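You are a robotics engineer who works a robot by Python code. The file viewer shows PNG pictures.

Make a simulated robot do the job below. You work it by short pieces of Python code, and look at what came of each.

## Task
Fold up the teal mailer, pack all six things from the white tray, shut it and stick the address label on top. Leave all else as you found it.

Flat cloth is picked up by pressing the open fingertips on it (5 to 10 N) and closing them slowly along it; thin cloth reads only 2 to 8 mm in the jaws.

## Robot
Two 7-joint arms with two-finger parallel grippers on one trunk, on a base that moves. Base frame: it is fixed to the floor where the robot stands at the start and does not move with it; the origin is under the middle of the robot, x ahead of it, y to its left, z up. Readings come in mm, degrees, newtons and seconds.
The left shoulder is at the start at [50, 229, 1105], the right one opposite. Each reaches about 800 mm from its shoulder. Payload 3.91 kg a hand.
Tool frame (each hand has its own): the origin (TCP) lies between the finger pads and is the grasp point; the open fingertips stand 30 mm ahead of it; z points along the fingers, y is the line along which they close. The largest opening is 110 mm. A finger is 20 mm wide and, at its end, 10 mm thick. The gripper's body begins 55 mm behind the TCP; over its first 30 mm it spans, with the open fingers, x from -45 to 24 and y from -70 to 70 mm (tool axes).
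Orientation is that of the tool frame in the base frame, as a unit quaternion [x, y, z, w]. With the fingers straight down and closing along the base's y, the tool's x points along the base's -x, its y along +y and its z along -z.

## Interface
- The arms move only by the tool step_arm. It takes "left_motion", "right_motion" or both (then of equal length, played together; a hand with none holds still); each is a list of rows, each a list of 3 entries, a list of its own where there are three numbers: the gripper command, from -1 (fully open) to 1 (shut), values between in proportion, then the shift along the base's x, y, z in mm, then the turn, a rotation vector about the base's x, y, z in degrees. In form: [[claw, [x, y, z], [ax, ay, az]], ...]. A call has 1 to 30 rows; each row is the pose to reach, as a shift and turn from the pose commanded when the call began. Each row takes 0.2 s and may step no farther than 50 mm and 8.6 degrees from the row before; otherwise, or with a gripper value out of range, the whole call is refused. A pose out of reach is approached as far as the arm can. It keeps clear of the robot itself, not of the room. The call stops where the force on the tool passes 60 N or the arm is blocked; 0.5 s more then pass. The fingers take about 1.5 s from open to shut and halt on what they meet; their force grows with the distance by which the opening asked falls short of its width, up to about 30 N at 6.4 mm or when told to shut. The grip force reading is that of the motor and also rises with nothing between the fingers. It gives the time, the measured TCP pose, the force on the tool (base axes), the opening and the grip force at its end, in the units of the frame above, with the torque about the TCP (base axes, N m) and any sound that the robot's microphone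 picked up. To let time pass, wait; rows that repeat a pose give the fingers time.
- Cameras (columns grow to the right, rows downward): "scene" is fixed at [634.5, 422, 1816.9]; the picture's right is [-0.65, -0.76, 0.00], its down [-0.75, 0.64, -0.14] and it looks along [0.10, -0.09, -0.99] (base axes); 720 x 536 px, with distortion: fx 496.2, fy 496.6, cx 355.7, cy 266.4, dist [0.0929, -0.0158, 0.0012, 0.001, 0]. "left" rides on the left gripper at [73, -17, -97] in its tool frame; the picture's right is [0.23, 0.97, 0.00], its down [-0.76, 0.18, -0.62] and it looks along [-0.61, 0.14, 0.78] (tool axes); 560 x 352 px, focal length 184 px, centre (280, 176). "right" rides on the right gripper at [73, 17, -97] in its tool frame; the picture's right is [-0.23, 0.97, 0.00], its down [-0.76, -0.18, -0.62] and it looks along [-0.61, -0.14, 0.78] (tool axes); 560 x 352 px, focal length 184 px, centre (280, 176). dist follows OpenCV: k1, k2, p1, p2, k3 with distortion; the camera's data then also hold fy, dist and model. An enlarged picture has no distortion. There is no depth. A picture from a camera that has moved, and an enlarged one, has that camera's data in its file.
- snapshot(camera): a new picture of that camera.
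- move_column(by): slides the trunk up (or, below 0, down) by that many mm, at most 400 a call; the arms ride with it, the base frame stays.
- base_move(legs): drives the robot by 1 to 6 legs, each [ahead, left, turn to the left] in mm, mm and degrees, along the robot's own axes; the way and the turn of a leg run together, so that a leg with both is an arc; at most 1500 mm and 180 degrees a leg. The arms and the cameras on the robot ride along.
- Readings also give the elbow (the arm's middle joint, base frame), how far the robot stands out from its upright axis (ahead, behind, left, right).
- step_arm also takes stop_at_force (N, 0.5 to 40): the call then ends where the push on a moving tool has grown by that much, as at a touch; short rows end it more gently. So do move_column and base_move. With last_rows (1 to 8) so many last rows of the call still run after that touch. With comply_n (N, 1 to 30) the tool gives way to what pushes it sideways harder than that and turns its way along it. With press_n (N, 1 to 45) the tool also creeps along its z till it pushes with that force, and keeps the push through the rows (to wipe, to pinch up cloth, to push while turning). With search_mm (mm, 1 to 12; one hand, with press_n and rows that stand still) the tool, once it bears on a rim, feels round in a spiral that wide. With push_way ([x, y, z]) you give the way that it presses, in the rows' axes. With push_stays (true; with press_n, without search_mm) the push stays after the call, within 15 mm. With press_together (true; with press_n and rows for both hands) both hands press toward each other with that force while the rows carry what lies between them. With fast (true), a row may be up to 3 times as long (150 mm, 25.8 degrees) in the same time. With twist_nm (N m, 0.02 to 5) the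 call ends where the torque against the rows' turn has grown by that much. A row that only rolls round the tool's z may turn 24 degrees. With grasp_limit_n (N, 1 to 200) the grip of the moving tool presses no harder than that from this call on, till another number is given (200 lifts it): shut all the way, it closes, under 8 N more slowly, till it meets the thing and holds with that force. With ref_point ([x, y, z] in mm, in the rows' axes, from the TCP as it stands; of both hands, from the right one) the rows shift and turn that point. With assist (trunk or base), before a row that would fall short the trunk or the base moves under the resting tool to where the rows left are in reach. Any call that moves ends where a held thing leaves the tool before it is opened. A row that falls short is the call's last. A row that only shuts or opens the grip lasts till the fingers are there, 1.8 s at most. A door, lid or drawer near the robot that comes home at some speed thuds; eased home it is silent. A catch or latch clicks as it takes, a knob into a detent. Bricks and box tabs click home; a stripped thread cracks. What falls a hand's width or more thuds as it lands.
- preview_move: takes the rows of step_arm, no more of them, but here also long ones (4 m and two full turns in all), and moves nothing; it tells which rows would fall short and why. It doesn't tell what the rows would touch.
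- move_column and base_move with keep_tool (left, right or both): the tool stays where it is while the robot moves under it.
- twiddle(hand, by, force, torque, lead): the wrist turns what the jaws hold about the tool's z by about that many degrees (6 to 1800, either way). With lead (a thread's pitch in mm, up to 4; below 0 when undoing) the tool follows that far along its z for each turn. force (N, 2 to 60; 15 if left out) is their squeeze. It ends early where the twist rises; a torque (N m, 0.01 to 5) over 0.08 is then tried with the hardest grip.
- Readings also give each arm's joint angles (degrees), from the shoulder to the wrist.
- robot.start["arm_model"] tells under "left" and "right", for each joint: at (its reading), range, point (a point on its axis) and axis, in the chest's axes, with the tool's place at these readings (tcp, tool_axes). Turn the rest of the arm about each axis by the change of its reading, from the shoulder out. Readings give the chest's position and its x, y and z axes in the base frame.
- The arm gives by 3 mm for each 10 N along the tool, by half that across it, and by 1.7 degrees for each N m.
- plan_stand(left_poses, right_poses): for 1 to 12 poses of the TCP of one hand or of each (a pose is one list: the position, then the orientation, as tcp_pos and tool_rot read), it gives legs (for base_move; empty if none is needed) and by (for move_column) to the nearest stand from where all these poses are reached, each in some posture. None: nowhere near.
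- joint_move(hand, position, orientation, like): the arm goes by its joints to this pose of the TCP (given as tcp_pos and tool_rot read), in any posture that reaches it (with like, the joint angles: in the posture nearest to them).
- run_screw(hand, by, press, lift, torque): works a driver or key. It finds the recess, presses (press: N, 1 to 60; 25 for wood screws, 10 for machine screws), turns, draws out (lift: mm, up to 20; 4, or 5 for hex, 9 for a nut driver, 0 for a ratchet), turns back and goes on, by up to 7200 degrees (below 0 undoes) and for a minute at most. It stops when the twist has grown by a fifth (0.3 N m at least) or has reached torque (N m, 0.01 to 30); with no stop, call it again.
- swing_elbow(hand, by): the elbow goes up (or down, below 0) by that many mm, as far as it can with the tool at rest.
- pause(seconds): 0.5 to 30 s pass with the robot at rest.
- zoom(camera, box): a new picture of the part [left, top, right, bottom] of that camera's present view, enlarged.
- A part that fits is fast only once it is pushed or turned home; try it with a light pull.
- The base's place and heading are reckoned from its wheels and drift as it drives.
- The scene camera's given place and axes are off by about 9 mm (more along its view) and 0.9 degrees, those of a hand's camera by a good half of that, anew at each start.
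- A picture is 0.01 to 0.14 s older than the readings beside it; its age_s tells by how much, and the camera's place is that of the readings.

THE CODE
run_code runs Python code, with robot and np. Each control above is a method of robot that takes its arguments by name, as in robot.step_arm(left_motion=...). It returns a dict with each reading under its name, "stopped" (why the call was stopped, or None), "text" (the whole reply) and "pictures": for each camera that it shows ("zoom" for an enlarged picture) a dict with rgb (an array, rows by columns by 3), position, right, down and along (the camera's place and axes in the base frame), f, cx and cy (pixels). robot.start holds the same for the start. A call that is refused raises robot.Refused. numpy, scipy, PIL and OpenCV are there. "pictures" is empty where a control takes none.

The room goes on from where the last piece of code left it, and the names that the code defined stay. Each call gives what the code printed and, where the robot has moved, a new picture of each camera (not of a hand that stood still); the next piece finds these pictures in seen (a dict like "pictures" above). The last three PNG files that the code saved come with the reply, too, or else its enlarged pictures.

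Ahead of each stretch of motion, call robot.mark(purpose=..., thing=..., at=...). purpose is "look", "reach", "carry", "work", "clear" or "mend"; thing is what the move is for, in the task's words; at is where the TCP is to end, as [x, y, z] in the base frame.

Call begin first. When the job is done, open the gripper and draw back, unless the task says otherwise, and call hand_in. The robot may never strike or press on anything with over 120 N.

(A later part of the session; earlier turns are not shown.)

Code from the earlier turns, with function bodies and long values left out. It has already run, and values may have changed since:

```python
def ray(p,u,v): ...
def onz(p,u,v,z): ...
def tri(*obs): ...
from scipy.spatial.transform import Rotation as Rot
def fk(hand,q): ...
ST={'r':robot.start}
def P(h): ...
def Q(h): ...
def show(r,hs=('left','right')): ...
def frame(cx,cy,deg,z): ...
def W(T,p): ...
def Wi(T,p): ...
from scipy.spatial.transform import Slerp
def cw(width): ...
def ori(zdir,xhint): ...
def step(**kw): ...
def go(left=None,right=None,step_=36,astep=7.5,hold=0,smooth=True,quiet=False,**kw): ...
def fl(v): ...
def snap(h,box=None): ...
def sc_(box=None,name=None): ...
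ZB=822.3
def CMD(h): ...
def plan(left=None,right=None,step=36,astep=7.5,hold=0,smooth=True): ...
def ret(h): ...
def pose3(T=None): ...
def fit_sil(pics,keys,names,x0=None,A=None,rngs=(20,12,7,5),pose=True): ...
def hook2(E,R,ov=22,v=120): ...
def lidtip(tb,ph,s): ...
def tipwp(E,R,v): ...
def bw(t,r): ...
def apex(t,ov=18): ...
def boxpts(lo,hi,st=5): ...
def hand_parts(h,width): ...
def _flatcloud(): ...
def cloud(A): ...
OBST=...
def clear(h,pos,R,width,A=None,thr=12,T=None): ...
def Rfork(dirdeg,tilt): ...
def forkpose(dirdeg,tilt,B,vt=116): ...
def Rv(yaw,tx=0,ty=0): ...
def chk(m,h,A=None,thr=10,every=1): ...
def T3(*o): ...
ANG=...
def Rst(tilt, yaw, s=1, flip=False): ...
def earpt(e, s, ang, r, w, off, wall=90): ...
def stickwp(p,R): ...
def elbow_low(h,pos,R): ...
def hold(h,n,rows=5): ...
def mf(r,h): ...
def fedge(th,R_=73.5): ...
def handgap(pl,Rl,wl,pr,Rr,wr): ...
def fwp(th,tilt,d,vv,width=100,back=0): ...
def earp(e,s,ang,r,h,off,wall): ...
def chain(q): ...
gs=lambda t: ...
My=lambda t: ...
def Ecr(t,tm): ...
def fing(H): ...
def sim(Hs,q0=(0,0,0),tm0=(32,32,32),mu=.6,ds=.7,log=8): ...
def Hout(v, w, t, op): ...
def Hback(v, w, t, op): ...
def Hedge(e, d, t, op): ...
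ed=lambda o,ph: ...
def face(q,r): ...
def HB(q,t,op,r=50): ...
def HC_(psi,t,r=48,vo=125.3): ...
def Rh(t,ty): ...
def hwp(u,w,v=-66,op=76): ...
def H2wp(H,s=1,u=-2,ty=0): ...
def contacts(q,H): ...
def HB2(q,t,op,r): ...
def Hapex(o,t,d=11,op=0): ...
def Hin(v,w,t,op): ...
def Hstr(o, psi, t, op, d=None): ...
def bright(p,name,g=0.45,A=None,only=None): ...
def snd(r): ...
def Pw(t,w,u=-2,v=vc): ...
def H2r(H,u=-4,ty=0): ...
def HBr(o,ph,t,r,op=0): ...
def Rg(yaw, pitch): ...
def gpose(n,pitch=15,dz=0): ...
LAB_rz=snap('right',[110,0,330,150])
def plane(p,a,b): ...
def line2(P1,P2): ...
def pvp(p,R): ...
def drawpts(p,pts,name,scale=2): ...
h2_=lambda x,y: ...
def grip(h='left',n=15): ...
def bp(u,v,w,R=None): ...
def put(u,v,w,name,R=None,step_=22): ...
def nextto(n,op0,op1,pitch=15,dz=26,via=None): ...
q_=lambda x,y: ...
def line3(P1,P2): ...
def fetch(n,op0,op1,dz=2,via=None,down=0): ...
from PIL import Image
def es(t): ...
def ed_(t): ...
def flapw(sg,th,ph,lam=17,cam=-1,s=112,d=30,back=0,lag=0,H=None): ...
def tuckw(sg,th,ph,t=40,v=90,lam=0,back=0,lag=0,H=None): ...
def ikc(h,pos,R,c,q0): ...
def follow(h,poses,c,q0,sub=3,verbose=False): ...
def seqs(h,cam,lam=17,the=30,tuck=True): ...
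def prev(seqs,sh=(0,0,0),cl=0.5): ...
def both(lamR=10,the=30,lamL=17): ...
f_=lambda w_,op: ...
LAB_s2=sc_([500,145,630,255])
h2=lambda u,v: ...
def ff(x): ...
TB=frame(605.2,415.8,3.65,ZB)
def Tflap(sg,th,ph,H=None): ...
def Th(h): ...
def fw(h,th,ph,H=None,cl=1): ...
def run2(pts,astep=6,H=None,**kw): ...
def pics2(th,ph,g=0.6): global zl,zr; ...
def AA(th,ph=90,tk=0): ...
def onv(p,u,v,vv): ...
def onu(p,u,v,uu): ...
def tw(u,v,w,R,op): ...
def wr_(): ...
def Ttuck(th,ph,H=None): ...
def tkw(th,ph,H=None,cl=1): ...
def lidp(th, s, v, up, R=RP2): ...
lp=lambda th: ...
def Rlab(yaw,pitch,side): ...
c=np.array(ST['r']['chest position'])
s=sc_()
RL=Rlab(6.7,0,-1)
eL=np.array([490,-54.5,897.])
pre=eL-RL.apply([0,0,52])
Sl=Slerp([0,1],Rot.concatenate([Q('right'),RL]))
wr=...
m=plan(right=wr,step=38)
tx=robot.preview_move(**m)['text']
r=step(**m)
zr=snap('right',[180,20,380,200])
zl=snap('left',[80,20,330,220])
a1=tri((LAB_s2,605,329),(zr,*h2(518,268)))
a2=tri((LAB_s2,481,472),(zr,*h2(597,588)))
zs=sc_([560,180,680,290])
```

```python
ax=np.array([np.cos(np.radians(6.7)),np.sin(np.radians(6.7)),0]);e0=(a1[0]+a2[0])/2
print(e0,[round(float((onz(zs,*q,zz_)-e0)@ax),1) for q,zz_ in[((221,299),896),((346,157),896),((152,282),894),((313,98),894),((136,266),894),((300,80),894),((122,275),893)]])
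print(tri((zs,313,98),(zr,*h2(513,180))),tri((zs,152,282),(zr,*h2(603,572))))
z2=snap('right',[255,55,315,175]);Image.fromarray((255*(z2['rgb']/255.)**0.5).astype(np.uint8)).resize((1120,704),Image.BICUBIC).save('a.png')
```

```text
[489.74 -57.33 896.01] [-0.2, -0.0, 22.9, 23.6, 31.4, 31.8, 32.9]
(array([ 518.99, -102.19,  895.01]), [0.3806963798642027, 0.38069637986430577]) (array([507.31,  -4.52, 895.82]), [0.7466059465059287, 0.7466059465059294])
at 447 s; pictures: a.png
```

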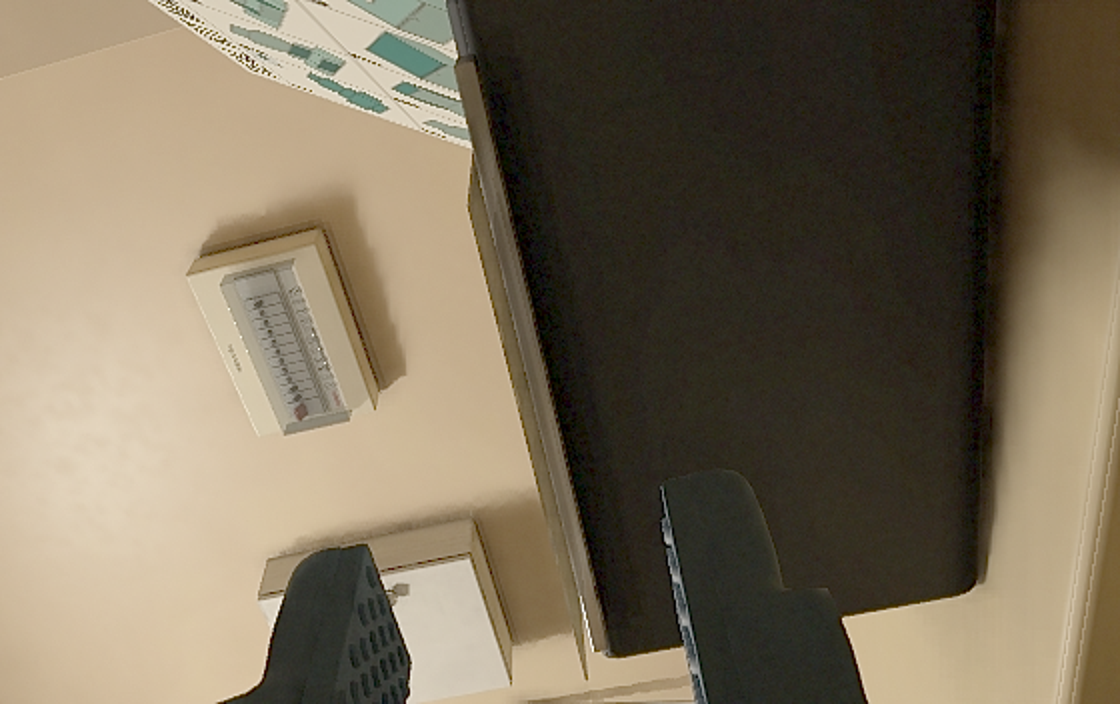

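```python
g=np.array([e0[0],e0[1]+0.5,895.0])+ax*(17-30)
robot.mark(purpose='reach',thing='address label',at=fl(g))
r=go(right=[(g,RL,cw(16))],step_=12,quiet=True);show(r,['right']);print(P('right')-g)
dz=g[2]-P('right')[2]
r=step(right_motion=[[1,[0,0,0],[0,0,0]]]) if abs(dz)<1.2 else step(right_motion=[[cw(10),[0,0,float(dz)],[0,0,0]],[1,[0,0,float(dz)],[0,0,0]]])
show(r,['right']);snd(r);print(P('right')-g,r['right_wrist_torque'])
z2=snap('right',[215,40,335,190]);Image.fromarray((255*(z2['rgb']/255.)**0.5).astype(np.uint8)).resize((1120,704),Image.BICUBIC).save('a.png')
zs=sc_([520,145,680,275]);bright(zs,'c.png',0.8)
```

```text
t 448.4 stopped None
  right [477.4 -58.5 895.1] z [0.993, 0.119, 0.005] x [0.119, -0.993, -0.003] F [1.0, 0.2, -0.1] w 15.7 gf 0.0 q [46.0, 81.8, -118.5, 93.2, -89.8, -72.3, 81.3]
[ 0.57 -0.15  0.1 ]
t 449.0 stopped None
  right [477.3 -58.6 895. ] z [0.993, 0.12, 0.004] x [0.12, -0.993, 0.0] F [0.9, -0.2, -0.3] w 0.2 gf 29.5 q [46.0, 81.8, -118.5, 93.2, -89.8, -72.3, 81.3]
  sounds: []
[ 0.47 -0.25  0.  ] [-0.01, 0.01, 0.02]
at 449 s; pictures: scene, right, a.png, c.png
```

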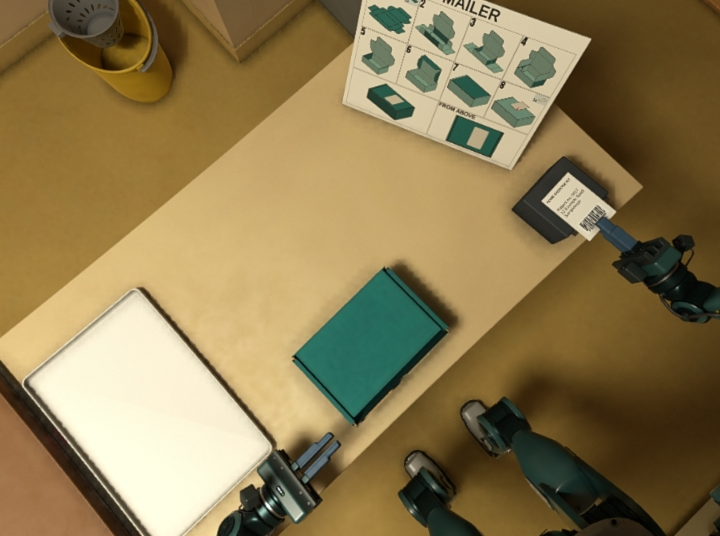

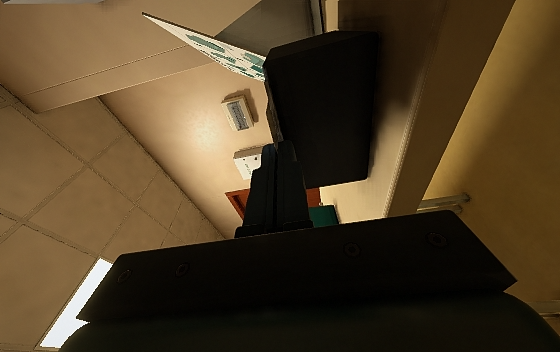

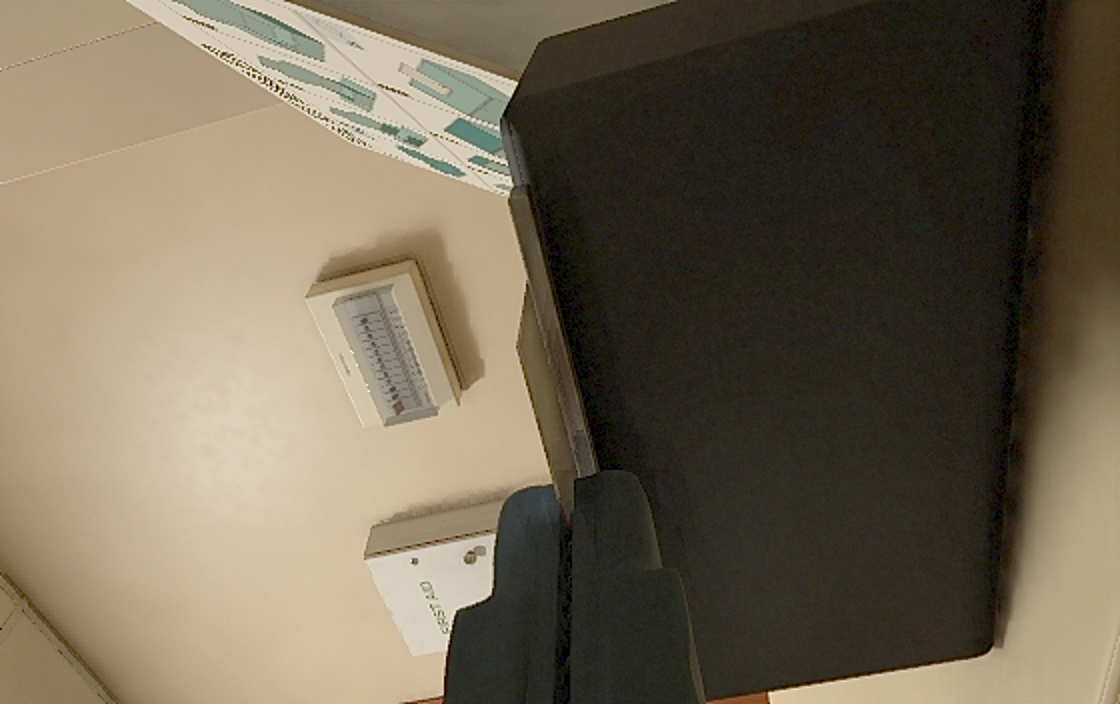

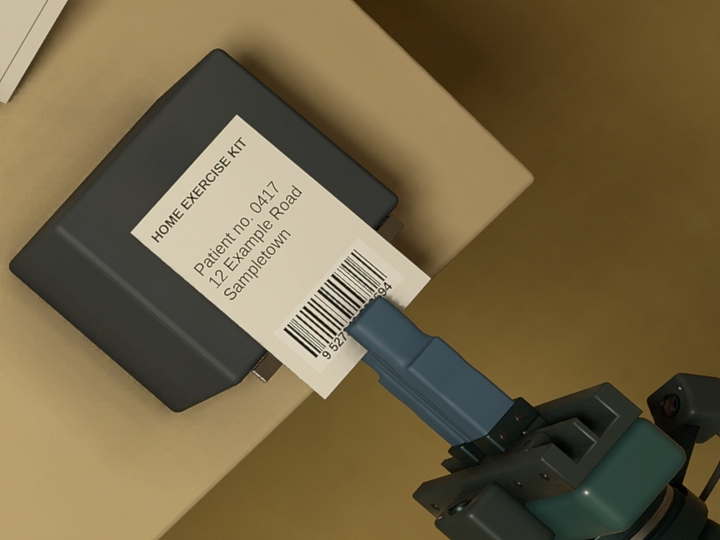

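```python
p0=P('right')
robot.mark(purpose='carry',thing='address label',at=fl(p0-ax*30+[0,0,4]))
r=go(right=[(p0-ax*30+[0,0,4],RL,1)],step_=6,quiet=True,stop_at_force=7);show(r,['right']);snd(r);print(P('right')-p0,r['right_wrist_torque'])
z2=snap('right',[215,40,335,190]);Image.fromarray((255*(z2['rgb']/255.)**0.5).astype(np.uint8)).resize((1120,704),Image.BICUBIC).save('a.png')
zs=sc_([520,145,680,275]);bright(zs,'c.png',0.8)
```

```text
t 450.9 stopped None
  right [449.2 -62.1 899.2] z [0.993, 0.118, 0.004] x [0.118, -0.993, -0.002] F [1.9, -0.2, 0.1] w 0.1 gf 30.6 q [43.5, 84.3, -119.5, 95.4, -91.5, -75.7, 81.1]
  sounds: []
[-28.1  -3.5   4.2] [-0.02, 0.02, -0.07]
at 451 s; pictures: scene, right, a.png, c.png
```

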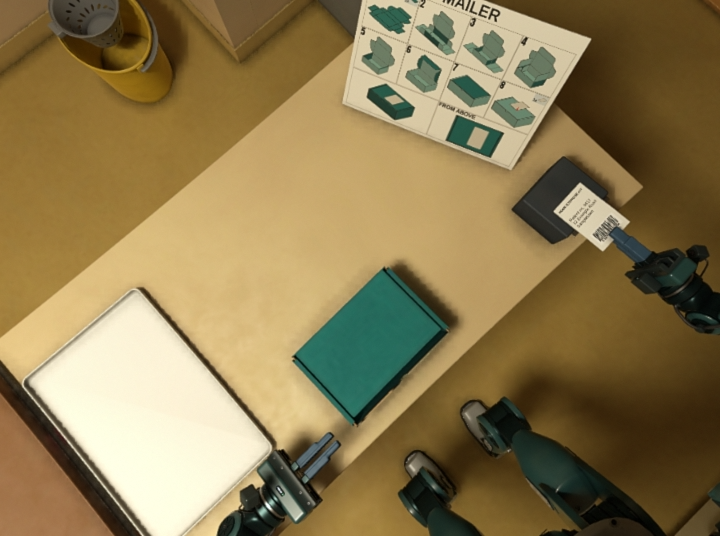

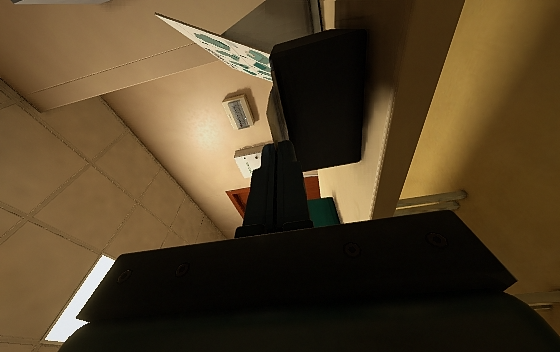

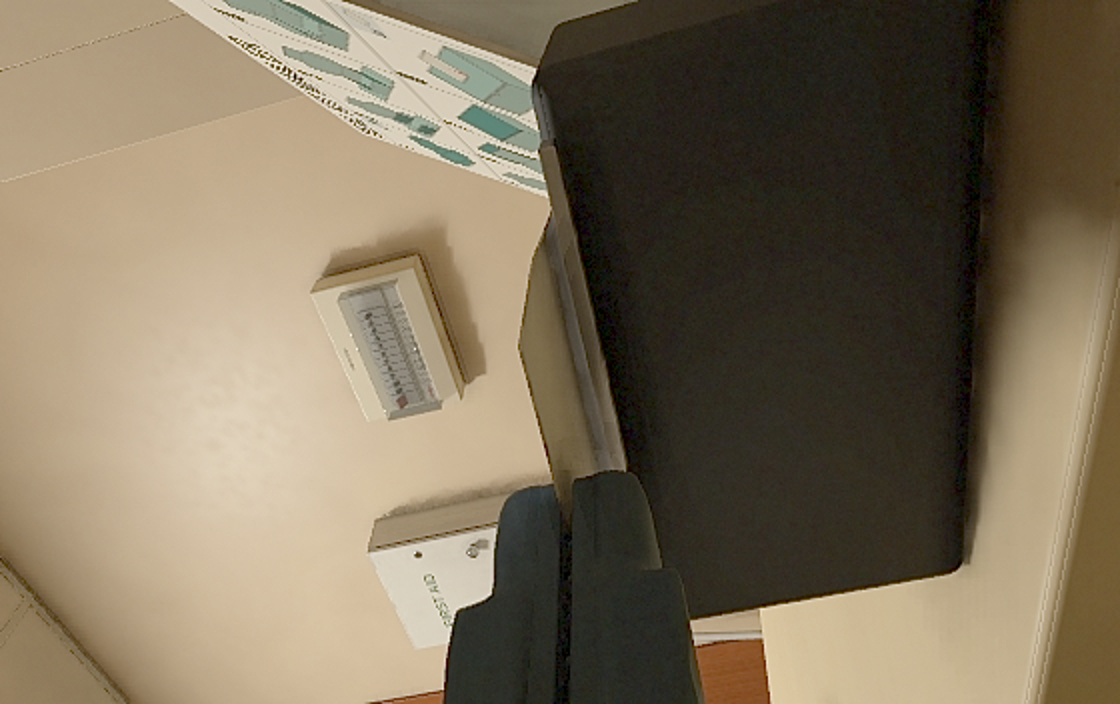

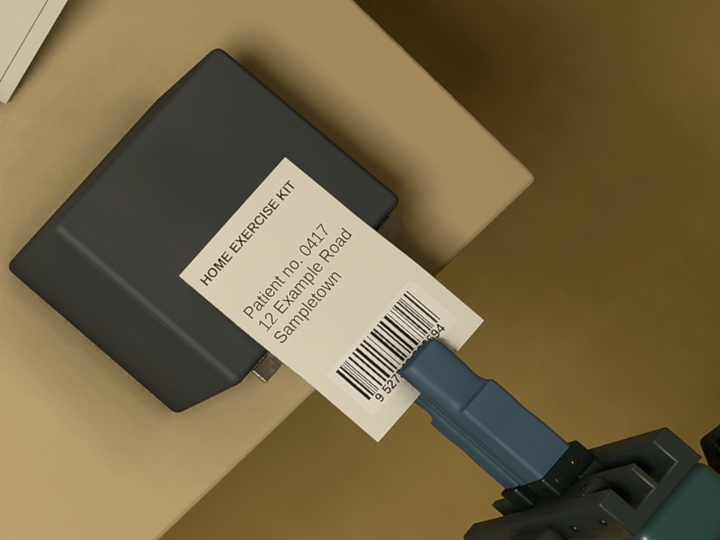

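```python
p1=p0-ax*106+[0,0,6]
robot.mark(purpose='carry',thing='address label',at=fl(p1))
m=plan(right=[(p1,RL,1)],step=12);tx=robot.preview_move(**m)['text'];assert 'every row' in tx,tx
r=step(**m,stop_at_force=7);show(r,['right']);snd(r);print(P('right')-p0,r['right_wrist_torque'])
z2=snap('right',[215,40,335,190]);Image.fromarray((255*(z2['rgb']/255.)**0.5).astype(np.uint8)).resize((1120,704),Image.BICUBIC).save('a.png')
zs=sc_([540,165,700,295]);bright(zs,'c.png',0.8)
zl=snap('left',[255,45,335,115]);bright(zl,'b.png',0.7)
```

```text
t 454.4 stopped None
  right [369.6 -71.8 900.7] z [0.993, 0.118, -0.002] x [0.118, -0.993, 0.004] F [-0.2, 0.1, -0.4] w 0.1 gf 30.7 q [35.9, 88.1, -123.5, 97.4, -95.1, -86.6, 81.0]
  sounds: []
[-107.7  -13.2    5.7] [0.01, 0.01, 0.01]
at 454 s; pictures: scene, right, a.png, c.png, b.png
```

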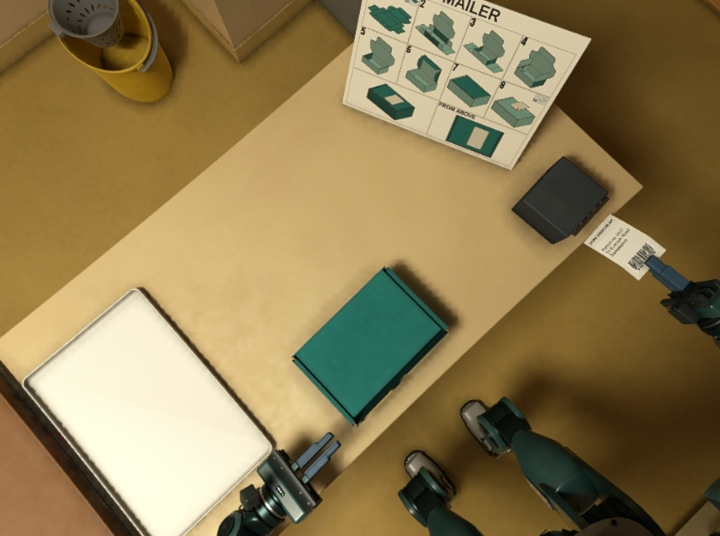

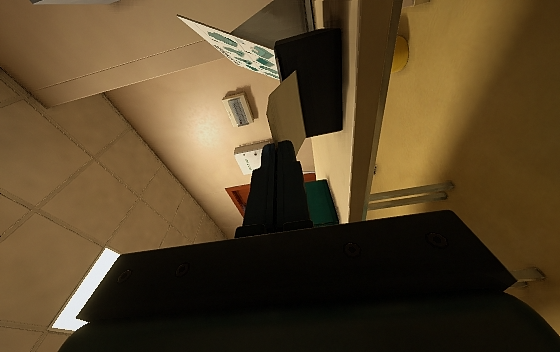

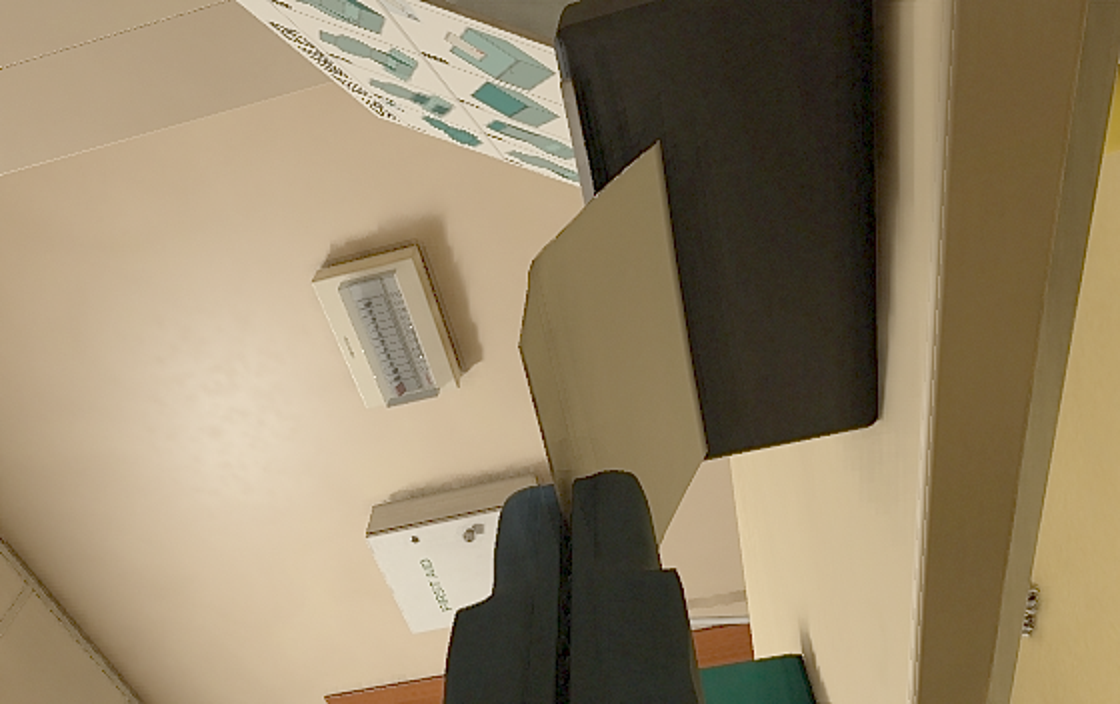

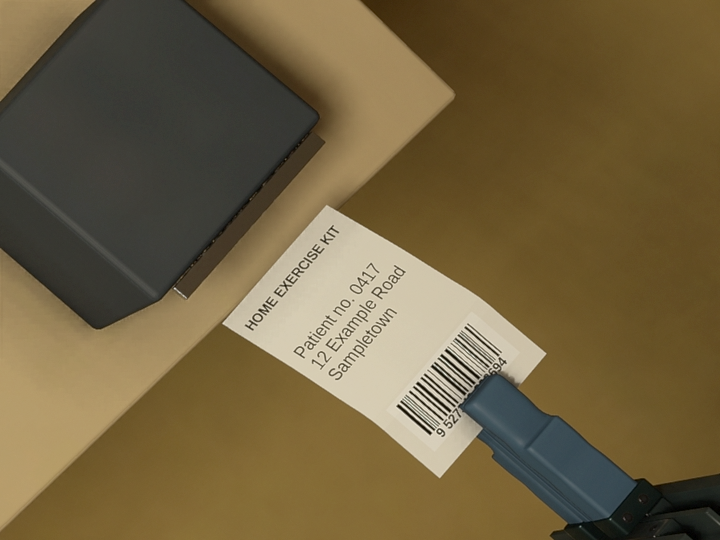

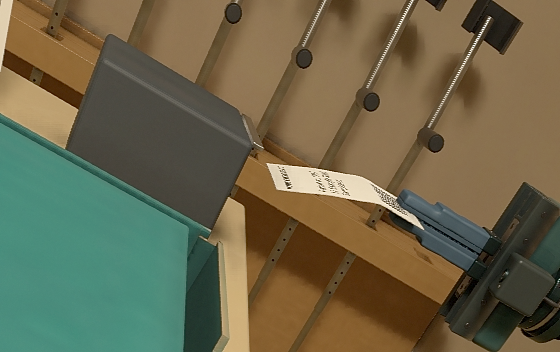

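```python
def tl(X): return Q('right').inv().apply(X-P('right')).round(1)
for nm,a,b in[('farR',(328,206),(659,141)),('farL',(222,323),(707,459)),('nearR',(546,352),(519,346)),('kinkR',(478,297),(530,262))]:
    X,e=tri((zs,*a),(z2,*h2(*b)));print(nm,X.round(1),tl(X),np.round(e,1))
zb=sc_([275,245,475,445]);
LID=[onz(zb,*q,822.3+73.5) for q in[(146,298),(381,69),(539,229),(304,467)]];print([Wi(TB,x).round(1) for x in LID])
Image.fromarray(zb['rgb']).resize((1440,1080),Image.BICUBIC).save('c.png')
```

```text
farR [494.6 -93.7 876.8] [ 36.4  23.7 121.6] [0.1 0.1]
farL [486.2 -17.3 876.9] [-40.5  23.4 122.2] [0.6 0.6]
nearR [ 387.1 -107.1  902.1] [37.2 -1.3 13.2] [0.1 0.1]
kinkR [ 424.7 -101.8  902.4] [36.3 -1.7 51.2] [0.2 0.2]
[array([ 78.5, 113.5,  73.5]), array([  79.9, -110.1,   73.5]), array([ -73.2, -110.8,   73.5]), array([-75.4, 113.3,  73.5])]
at 454 s; pictures: c.png
```

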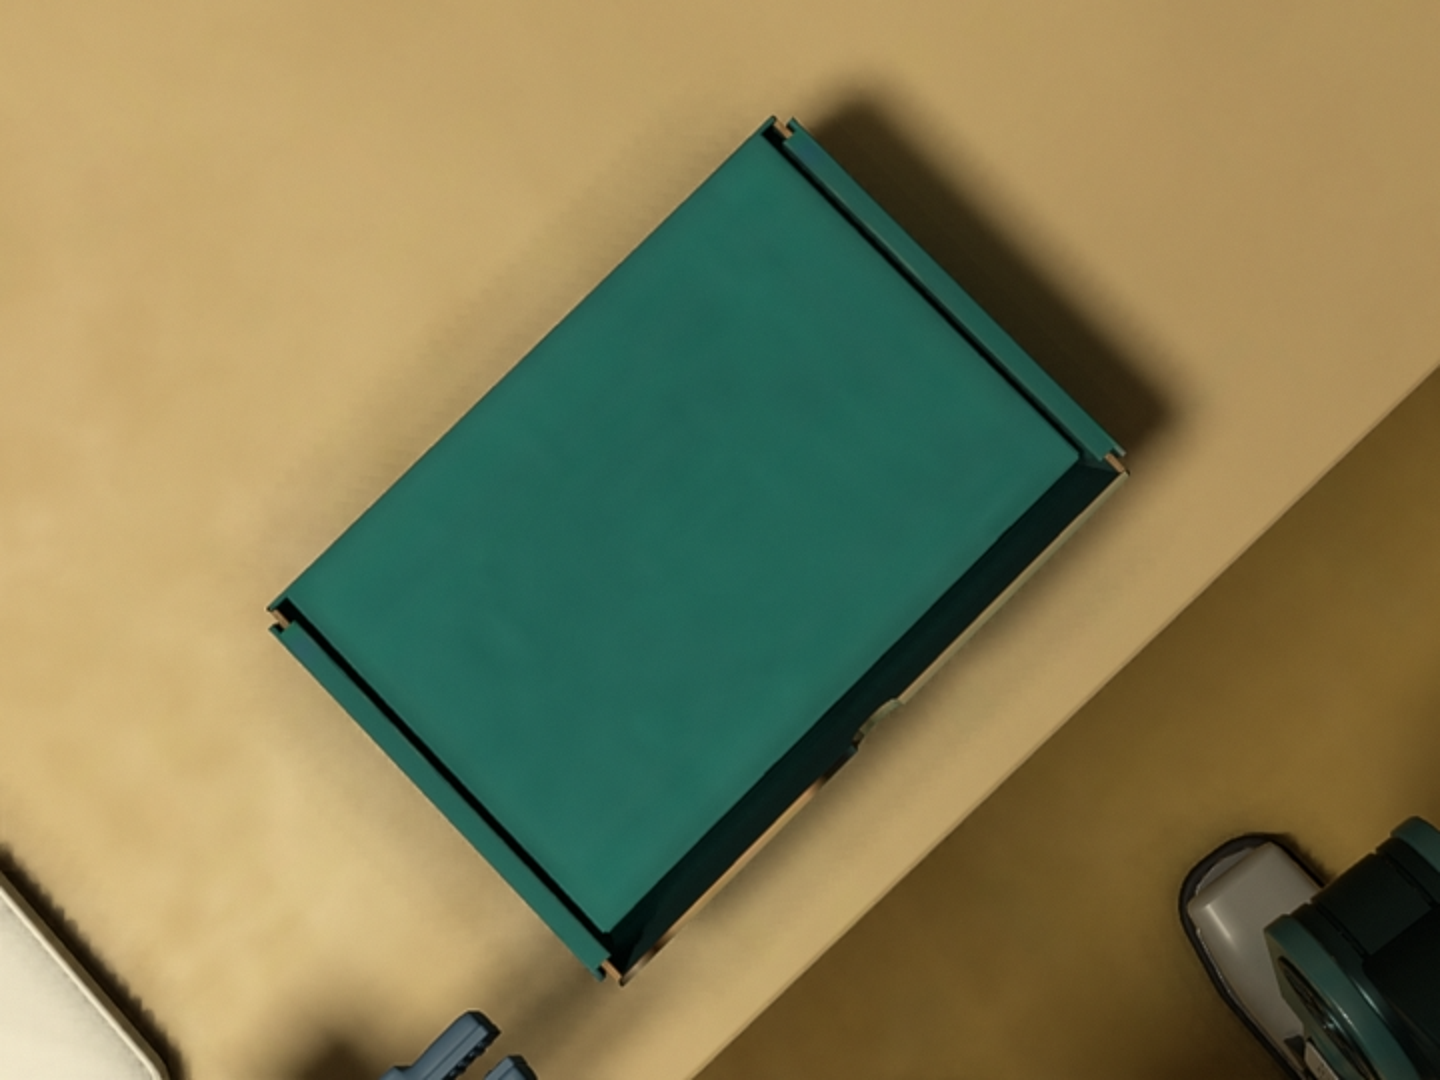

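```python
TL_=frame(*W(TB,[2.5,1.5,0])[:2],4.05,ZB);WL=73.5
RLp=Rlab(4.05,8,-1)
def labw(u,h,v=-19.5,R=RLp,cl=1): return (W(TL_,[u,v-1.5,WL+h])-R.apply([0,0,30]),R,cl)
# far edge relative to the fingertips, hanging free
fe=Rot.from_matrix(TL_[:3,:3]).inv().apply(RLp.apply([-1.5,25,92]));print(fe)
uT=57-fe[0];hT=-fe[2];print(uT,hT)
RS=Rst(6,0,1)
def prs(u,v,h,R=RS): return (W(TL_,[u,v,WL+h])-R.apply([0,0,30]),R,1)
Sl=Slerp([0,1],Rot.concatenate([Q('left'),RS]))
wr=[(np.array([378,10,928.]),Rlab(8,2,-1),1),(np.array([440,170,945.]),Rlab(10,5,-1),1),(np.array([510,320,955.]),Rlab(6,7,-1),1),labw(uT,hT+13)]
wl=[(P('left')+[15,5,45],Sl(0.3),1),(np.array([590,560,975.]),Sl(0.7),1),prs(40,70,50)]
m=plan(left=wl,right=wr,step=30);chk(m,'left',thr=15);chk(m,'right',thr=8);tx=robot.preview_move(**m)['text'];print(len(m['right_motion']),tx)
p_,r_=CMD('right')
for row in m['right_motion'][::2]:
    R_=Rot.from_rotvec(np.radians(row[2]))*r_;print([(p_+row[1]+R_.apply([x,25,122])).round(0) for x in(38,-40)])
print(handgap(*prs(40,70,50)[:2],0,*labw(uT,hT+13)[:2],0),handgap(*prs(38,-19.5,0)[:2],0,*labw(-37.5,16.5)[:2],0))
```

```text
[ 87.63   1.5  -37.56]
-30.62533480022283 37.56062700686528
  row 11 wrist-chest:0
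  row 12 wrist-chest:0
  row 13 wrist-chest:4
19 left hand would fall short: row 6, 7, 8, 9, 10, 11, 12, 13, 14, 15, 16, 17, 18, 19 (row 6: joint 3, 5 at its end (1 is at the shoulder); short by 3.0 mm and 3.0 degrees; another posture of the arm reaches the last pose; with assist the robot looks for a place from which the rows are in reach)
[array([496., -81., 880.]), array([486.,  -4., 880.])]
[array([501., -25., 897.]), array([491.,  53., 897.])]
[array([513.,  31., 903.]), array([502., 108., 903.])]
[array([535.,  86., 907.]), array([522., 163., 907.])]
[array([559., 141., 909.]), array([546., 218., 909.])]
[array([581., 192., 912.]), array([569., 269., 912.])]
[array([605., 242., 915.]), array([595., 319., 915.])]
[array([629., 291., 915.]), array([621., 368., 915.])]
[array([655., 339., 912.]), array([649., 417., 912.])]
[array([669., 363., 909.]), array([663., 440., 909.])]
81.48013288378638 55.97818906396364
at 454 s; pictures: scene
```

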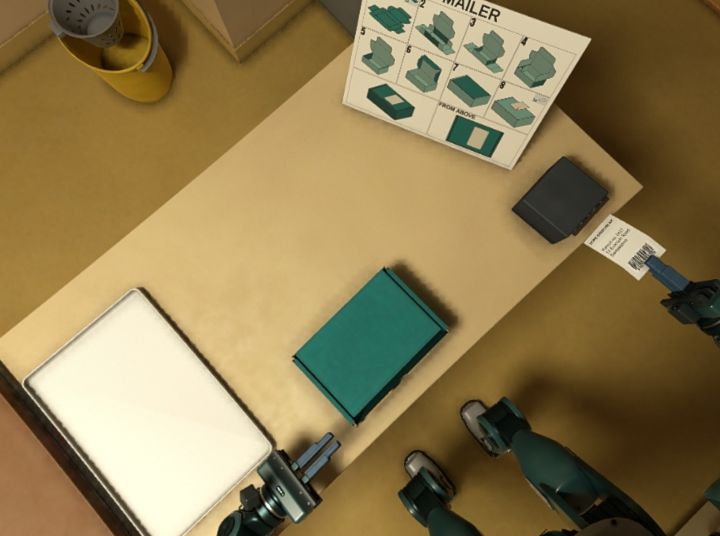

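```python
c=np.array(ST['r']['chest position']);q0=np.array(ST['r']['left_joint angles']);print(q0,ST['r']['left_elbow'],P('left'))
for nm,zs_,pos in[('a',[0.45,-0.6,-0.66],[600,600,960]),('b',[0.65,-0.55,-0.5],[610,600,950]),('c',[0.8,-0.5,-0.35],[620,600,950])]:
    Rm1=ori(zs_,[0.3,-0.5,0.8])
    for tilt,yaw in((6,0),(25,40),(40,60)):
        R_=Rst(tilt,yaw,1)
        ps=[(P('left')+[20,0,20],Slerp([0,1],Rot.concatenate([Q('left'),Rm1]))(0.4)),(np.array(pos,float),Rm1),prs(40,70,50,R_)[:2],prs(38,-19.5,0,R_)[:2],prs(-36,-19.5,0,R_)[:2]]
        print(nm,tilt,yaw,prev({'left':ps})[:150])
q1,e,pts=ikc('left',*prs(40,70,50)[:2],c,np.array([80,30,-90,90,-100,65,0.]));print(q1.round(0),e)
for t in np.linspace(0,1,9):
    p,M,pts=fk('left',q0+(q1-q0)*t);print(Wi(TB,p+c+M[:,2]*30).round(0),M[:,2].round(2),clear('left',p+c,Rot.from_matrix(M),8,None,25))
```

```text
[  68.2   53.8 -121.    81.5 -157.3  -65.4   47.7] [339.3, 884.8, 1146.5] [520.7 600.3 917. ]
a 6 0 left hand would fall short: row 3, 4, 5 (row 3: joint 3, 5 at its end (1 is at the shoulder); short by 113.0 mm and 52.0 degrees; another posture of t
a 25 40 every row is in reach
a 40 60 every row is in reach
b 6 0 every row is in reach
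b 25 40 every row is in reach
b 40 60 every row is in reach
c 6 0 every row is in reach
c 25 40 every row is in reach
c 40 60 every row is in reach
[ 84.  22. -93.  77. -91.  78. -32.] 0.002548556881539527
[-72. 159.  95.] [ 0.07 -1.   -0.  ] 
[  9. 131.  89.] [ 0.3  -0.95 -0.13] f+-lid:19 f+-eFL:22 f+-eBL:25 f+-oL:10 f+-rL:10 f+-iL:13 f+-dL:20 f--lid:23 f--eBL:22 f--oL:13 f--rL:13 f--iL:17 f--dL:24
[ 78. 116.  88.] [ 0.48 -0.84 -0.25] f+-B:10 f+-lid:5 f+-eBL:9 f+-oL:6 f+-rL:6 f+-iL:5 f+-dL:5 f--B:6 f--lid:11 f--eBL:9 f--oL:6 f--rL:9 f--iL:8 f--dL:12
[128. 109.  86.] [ 0.6  -0.7  -0.39] f+-B:18 f+-lid:21 f+-eBL:20 f+-oL:19 f+-rL:23 f+-iL:23 f+-dL:22 body-rL:25
[154. 104.  84.] [ 0.64 -0.55 -0.54] body-eBL:23 body-oL:18 body-rL:18 body-iL:21
[156.  98.  82.] [ 0.58 -0.42 -0.7 ] body-oL:22 body-rL:23
[135.  89.  85.] [ 0.45 -0.3  -0.84] 
[95. 79. 98.] [ 0.24 -0.21 -0.95] f+-B:20 f+-lid:21
[ 42.  72. 123.] [ 0.01 -0.1  -0.99]
at 454 s; pictures: scene
```

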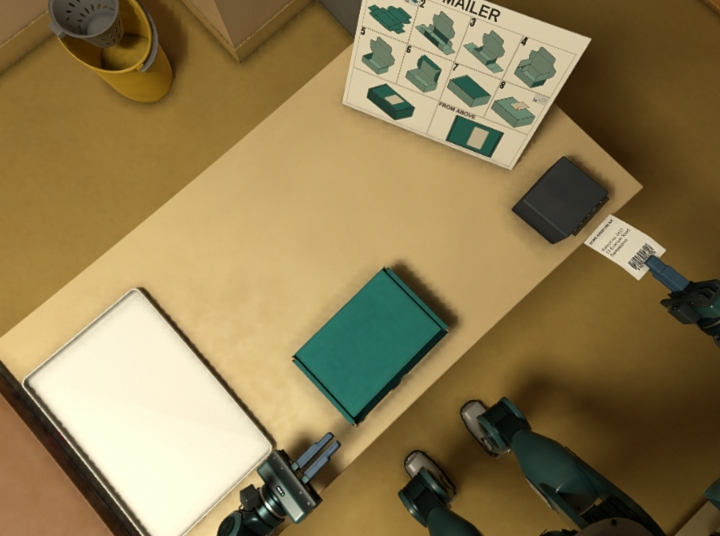

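```python
Rm1=ori([0.65,-0.55,-0.5],[0.3,-0.5,0.8])
wr=[(np.array([376,10,938.]),Rlab(8,2,-1),1),(np.array([468,170,952.]),Rlab(11,5,-1),1),(np.array([528,320,962.]),Rlab(7,7,-1),1),labw(uT,hT+13)]
wl=[(P('left')+[22,4,24],Slerp([0,1],Rot.concatenate([Q('left'),Rm1]))(0.4),1),(np.array([610,595,955.]),Rm1,1),prs(40,70,50)]
m=plan(left=wl,right=wr,step=30);chk(m,'left',thr=15);chk(m,'right',thr=8);tx=robot.preview_move(**m)['text'];print(len(m['right_motion']),tx)
assert 'every row' in tx
robot.mark(purpose='carry',thing='address label',at=fl(wr[-1][0]))
r=step(**m);show(r);snd(r);print(P('right')-wr[-1][0],P('left')-wl[-1][0])
def lpics():
    global z2,zs,zl
    z2=snap('right',[195,30,395,190]);Image.fromarray((255*(z2['rgb']/255.)**0.6).astype(np.uint8)).resize((1120,704),Image.BICUBIC).save('a.png')
    zs=sc_([290,270,450,420]);bright(zs,'c.png',0.8)
    zl=snap('left');Image.fromarray((255*(zl['rgb']/255.)**0.7).astype(np.uint8)).resize((1120,704),Image.BICUBIC).save('b.png')
lpics()
```

```text
row 12 wrist-chest:5
20 every row is in reach
t 458.9 stopped None
  left [640.9 493.3 975. ] z [0.002, -0.103, -0.995] x [0.064, -0.993, 0.103] F [1.0, 0.5, -0.2] w 0.0 gf 22.1 q [96.1, 19.8, -112.0, 77.2, -75.9, 67.1, -33.1]
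  right [548.7 392.1 951.2] z [0.988, 0.07, -0.136] x [0.07, -0.998, -0.001] F [-0.3, 0.2, -0.1] w 0.1 gf 30.2 q [45.7, 23.7, -97.7, 112.1, -39.8, -89.2, 6.0]
  sounds: []
[-0.2  -0.15  0.66] [-1.46  0.06 -0.64]
at 459 s; pictures: scene, right, left, a.png, c.png, b.png
```

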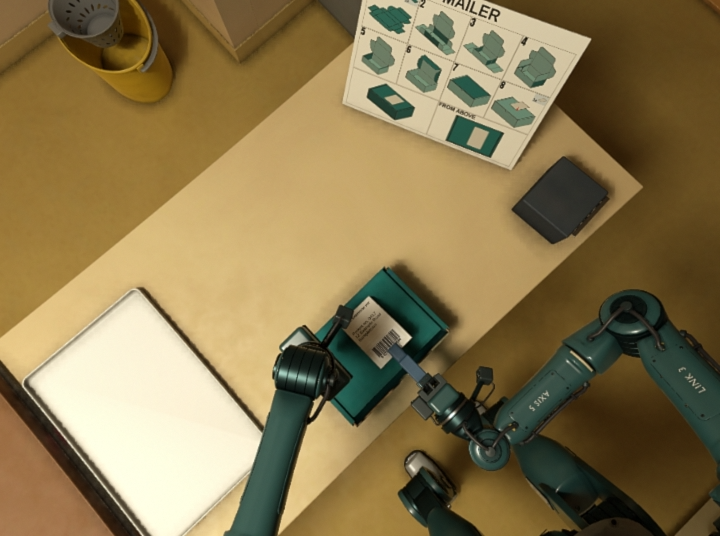

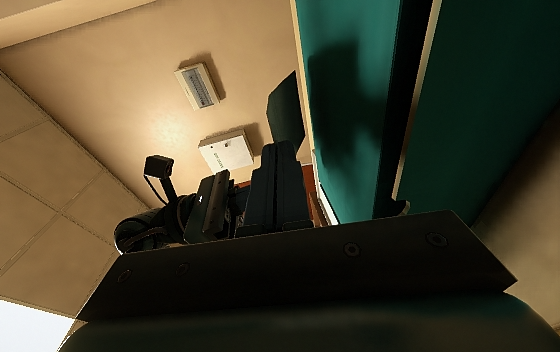

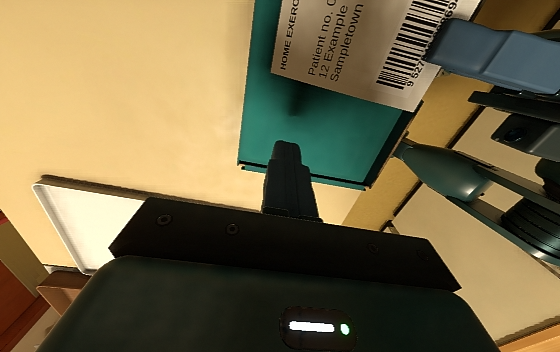

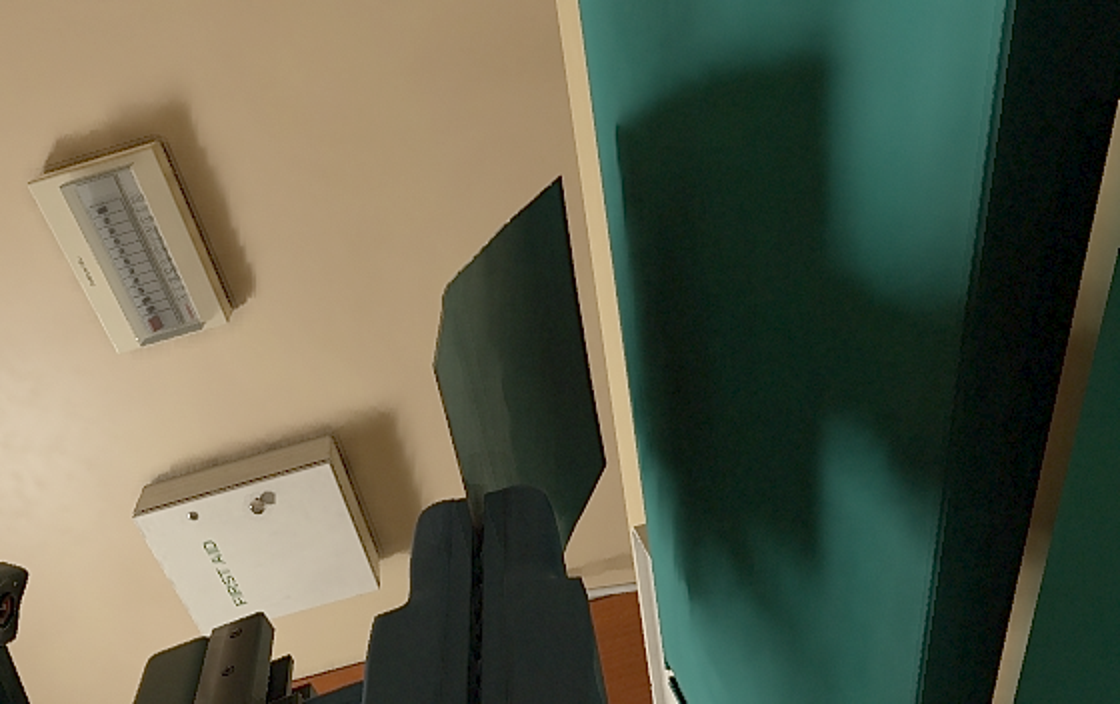

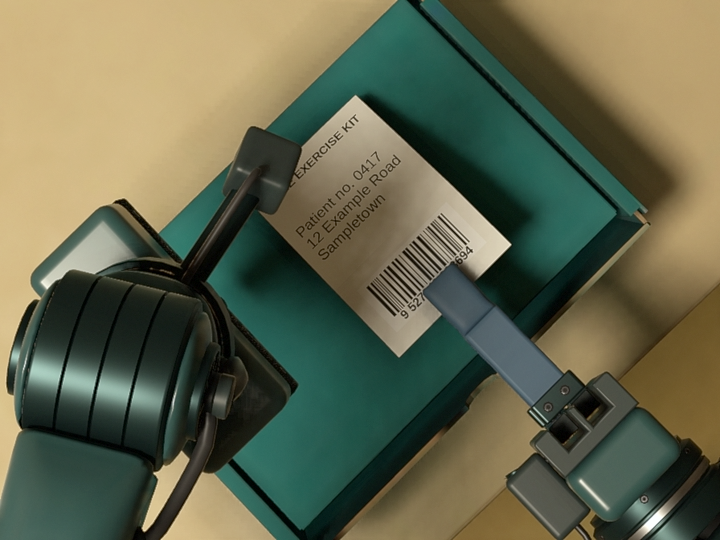

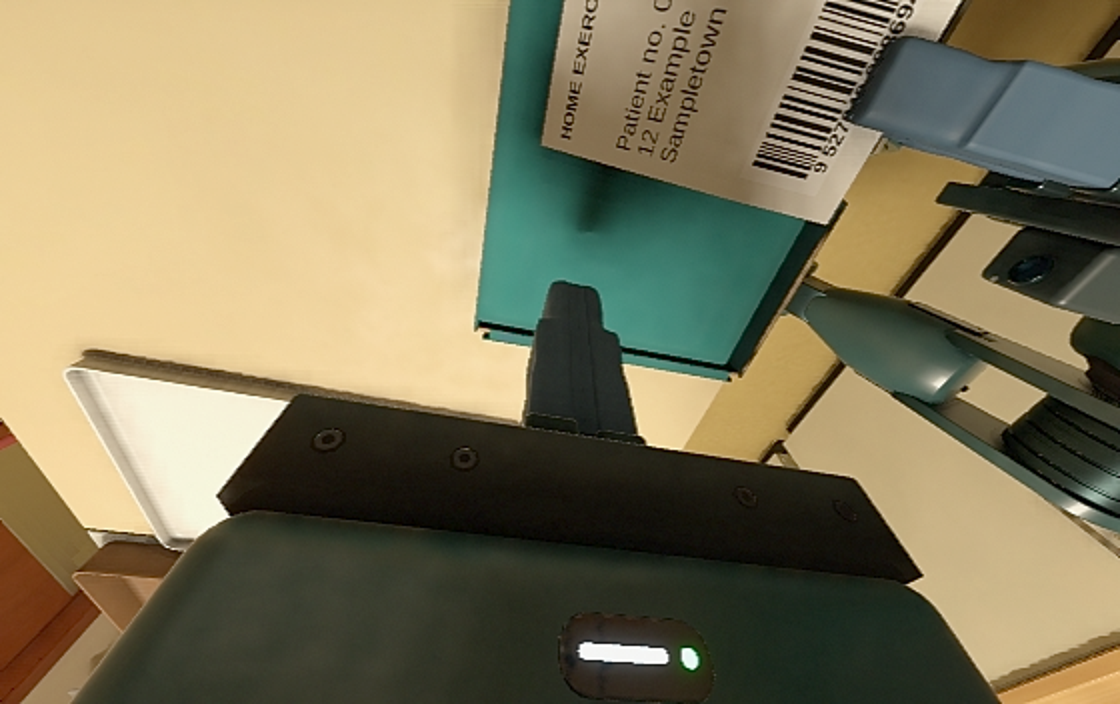

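```python
A_=tri((zs,356,95),(z2,*h2(561,176)));B_=tri((zl,*h2(541,146)),(z2,*h2(606,464)));a_,b_=Wi(TL_,A_[0]),Wi(TL_,B_[0]);print(a_.round(1),b_.round(1),A_[1],B_[1],np.degrees(np.arctan2(a_[0]-b_[0],b_[1]-a_[1])))
tp=Wi(TL_,P('right')+Q('right').apply([0,0,30]));print(tp)
mid=(a_+b_)/2
assert abs(mid[0]-57)<4 and abs(mid[1]+19.5)<4 and abs(mid[2]-WL-13)<5
def shape_u(h):  # fingertip u that leaves the far edge at 57 with the label resting
    k=h-21*np.sin(np.radians(8));return 57-21*np.cos(np.radians(8))-(38+np.sqrt(38**2-k*k) if k<20 else np.sqrt(75.6**2-k*k))
print([(h,round(shape_u(h),1)) for h in(37.5,30,23,16.5)])
wr=[labw(uT,hT),labw(-33,30),labw(-35.4,23),labw(-37.2,16.5)]
wl=[prs(39,20,46),prs(38,-19.5,20)]
m=plan(left=wl,right=wr,step=7);m=plan(left=wl,right=wr,step=12);tx=robot.preview_move(**m)['text'];print(len(m['right_motion']),tx);assert 'every row' in tx
robot.mark(purpose='carry',thing='address label',at=fl(wr[-1][0]))
r=step(**m);show(r);snd(r);print(P('right')-wr[-1][0],P('left')-wl[-1][0])
lpics()
```

```text
[ 59.2 -57.9  88.8] [59.9 17.8 88.7] [0.45124563744094887, 0.45124563744096946] [0.2740113259586518, 0.2740113259584536] -0.522163282798904
[-30.82 -21.15 124.83]
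[(37.5, np.float64(-31.0)), (30, np.float64(-34.4)), (23, np.float64(-36.7)), (16.5, np.float64(-37.3))]
11 every row is in reach
t 461.5 stopped None
  left [648.  403.5 945.9] z [0.005, -0.103, -0.995] x [0.063, -0.993, 0.103] F [-0.3, -0.2, -0.1] w 0.0 gf 22.3 q [90.5, 4.2, -110.8, 62.4, -76.2, 66.8, -31.2]
  right [544.  393.5 915.1] z [0.986, 0.07, -0.151] x [0.071, -0.997, -0.0] F [-0.3, -0.5, -0.4] w 0.1 gf 29.4 q [42.6, 22.9, -99.1, 107.2, -42.6, -87.3, 9.6]
  sounds: []
[ 1.66  1.72 -1.38] [ 1.32 -0.32  0.26]
at 461 s; pictures: scene, right, left, a.png, c.png, b.png
```

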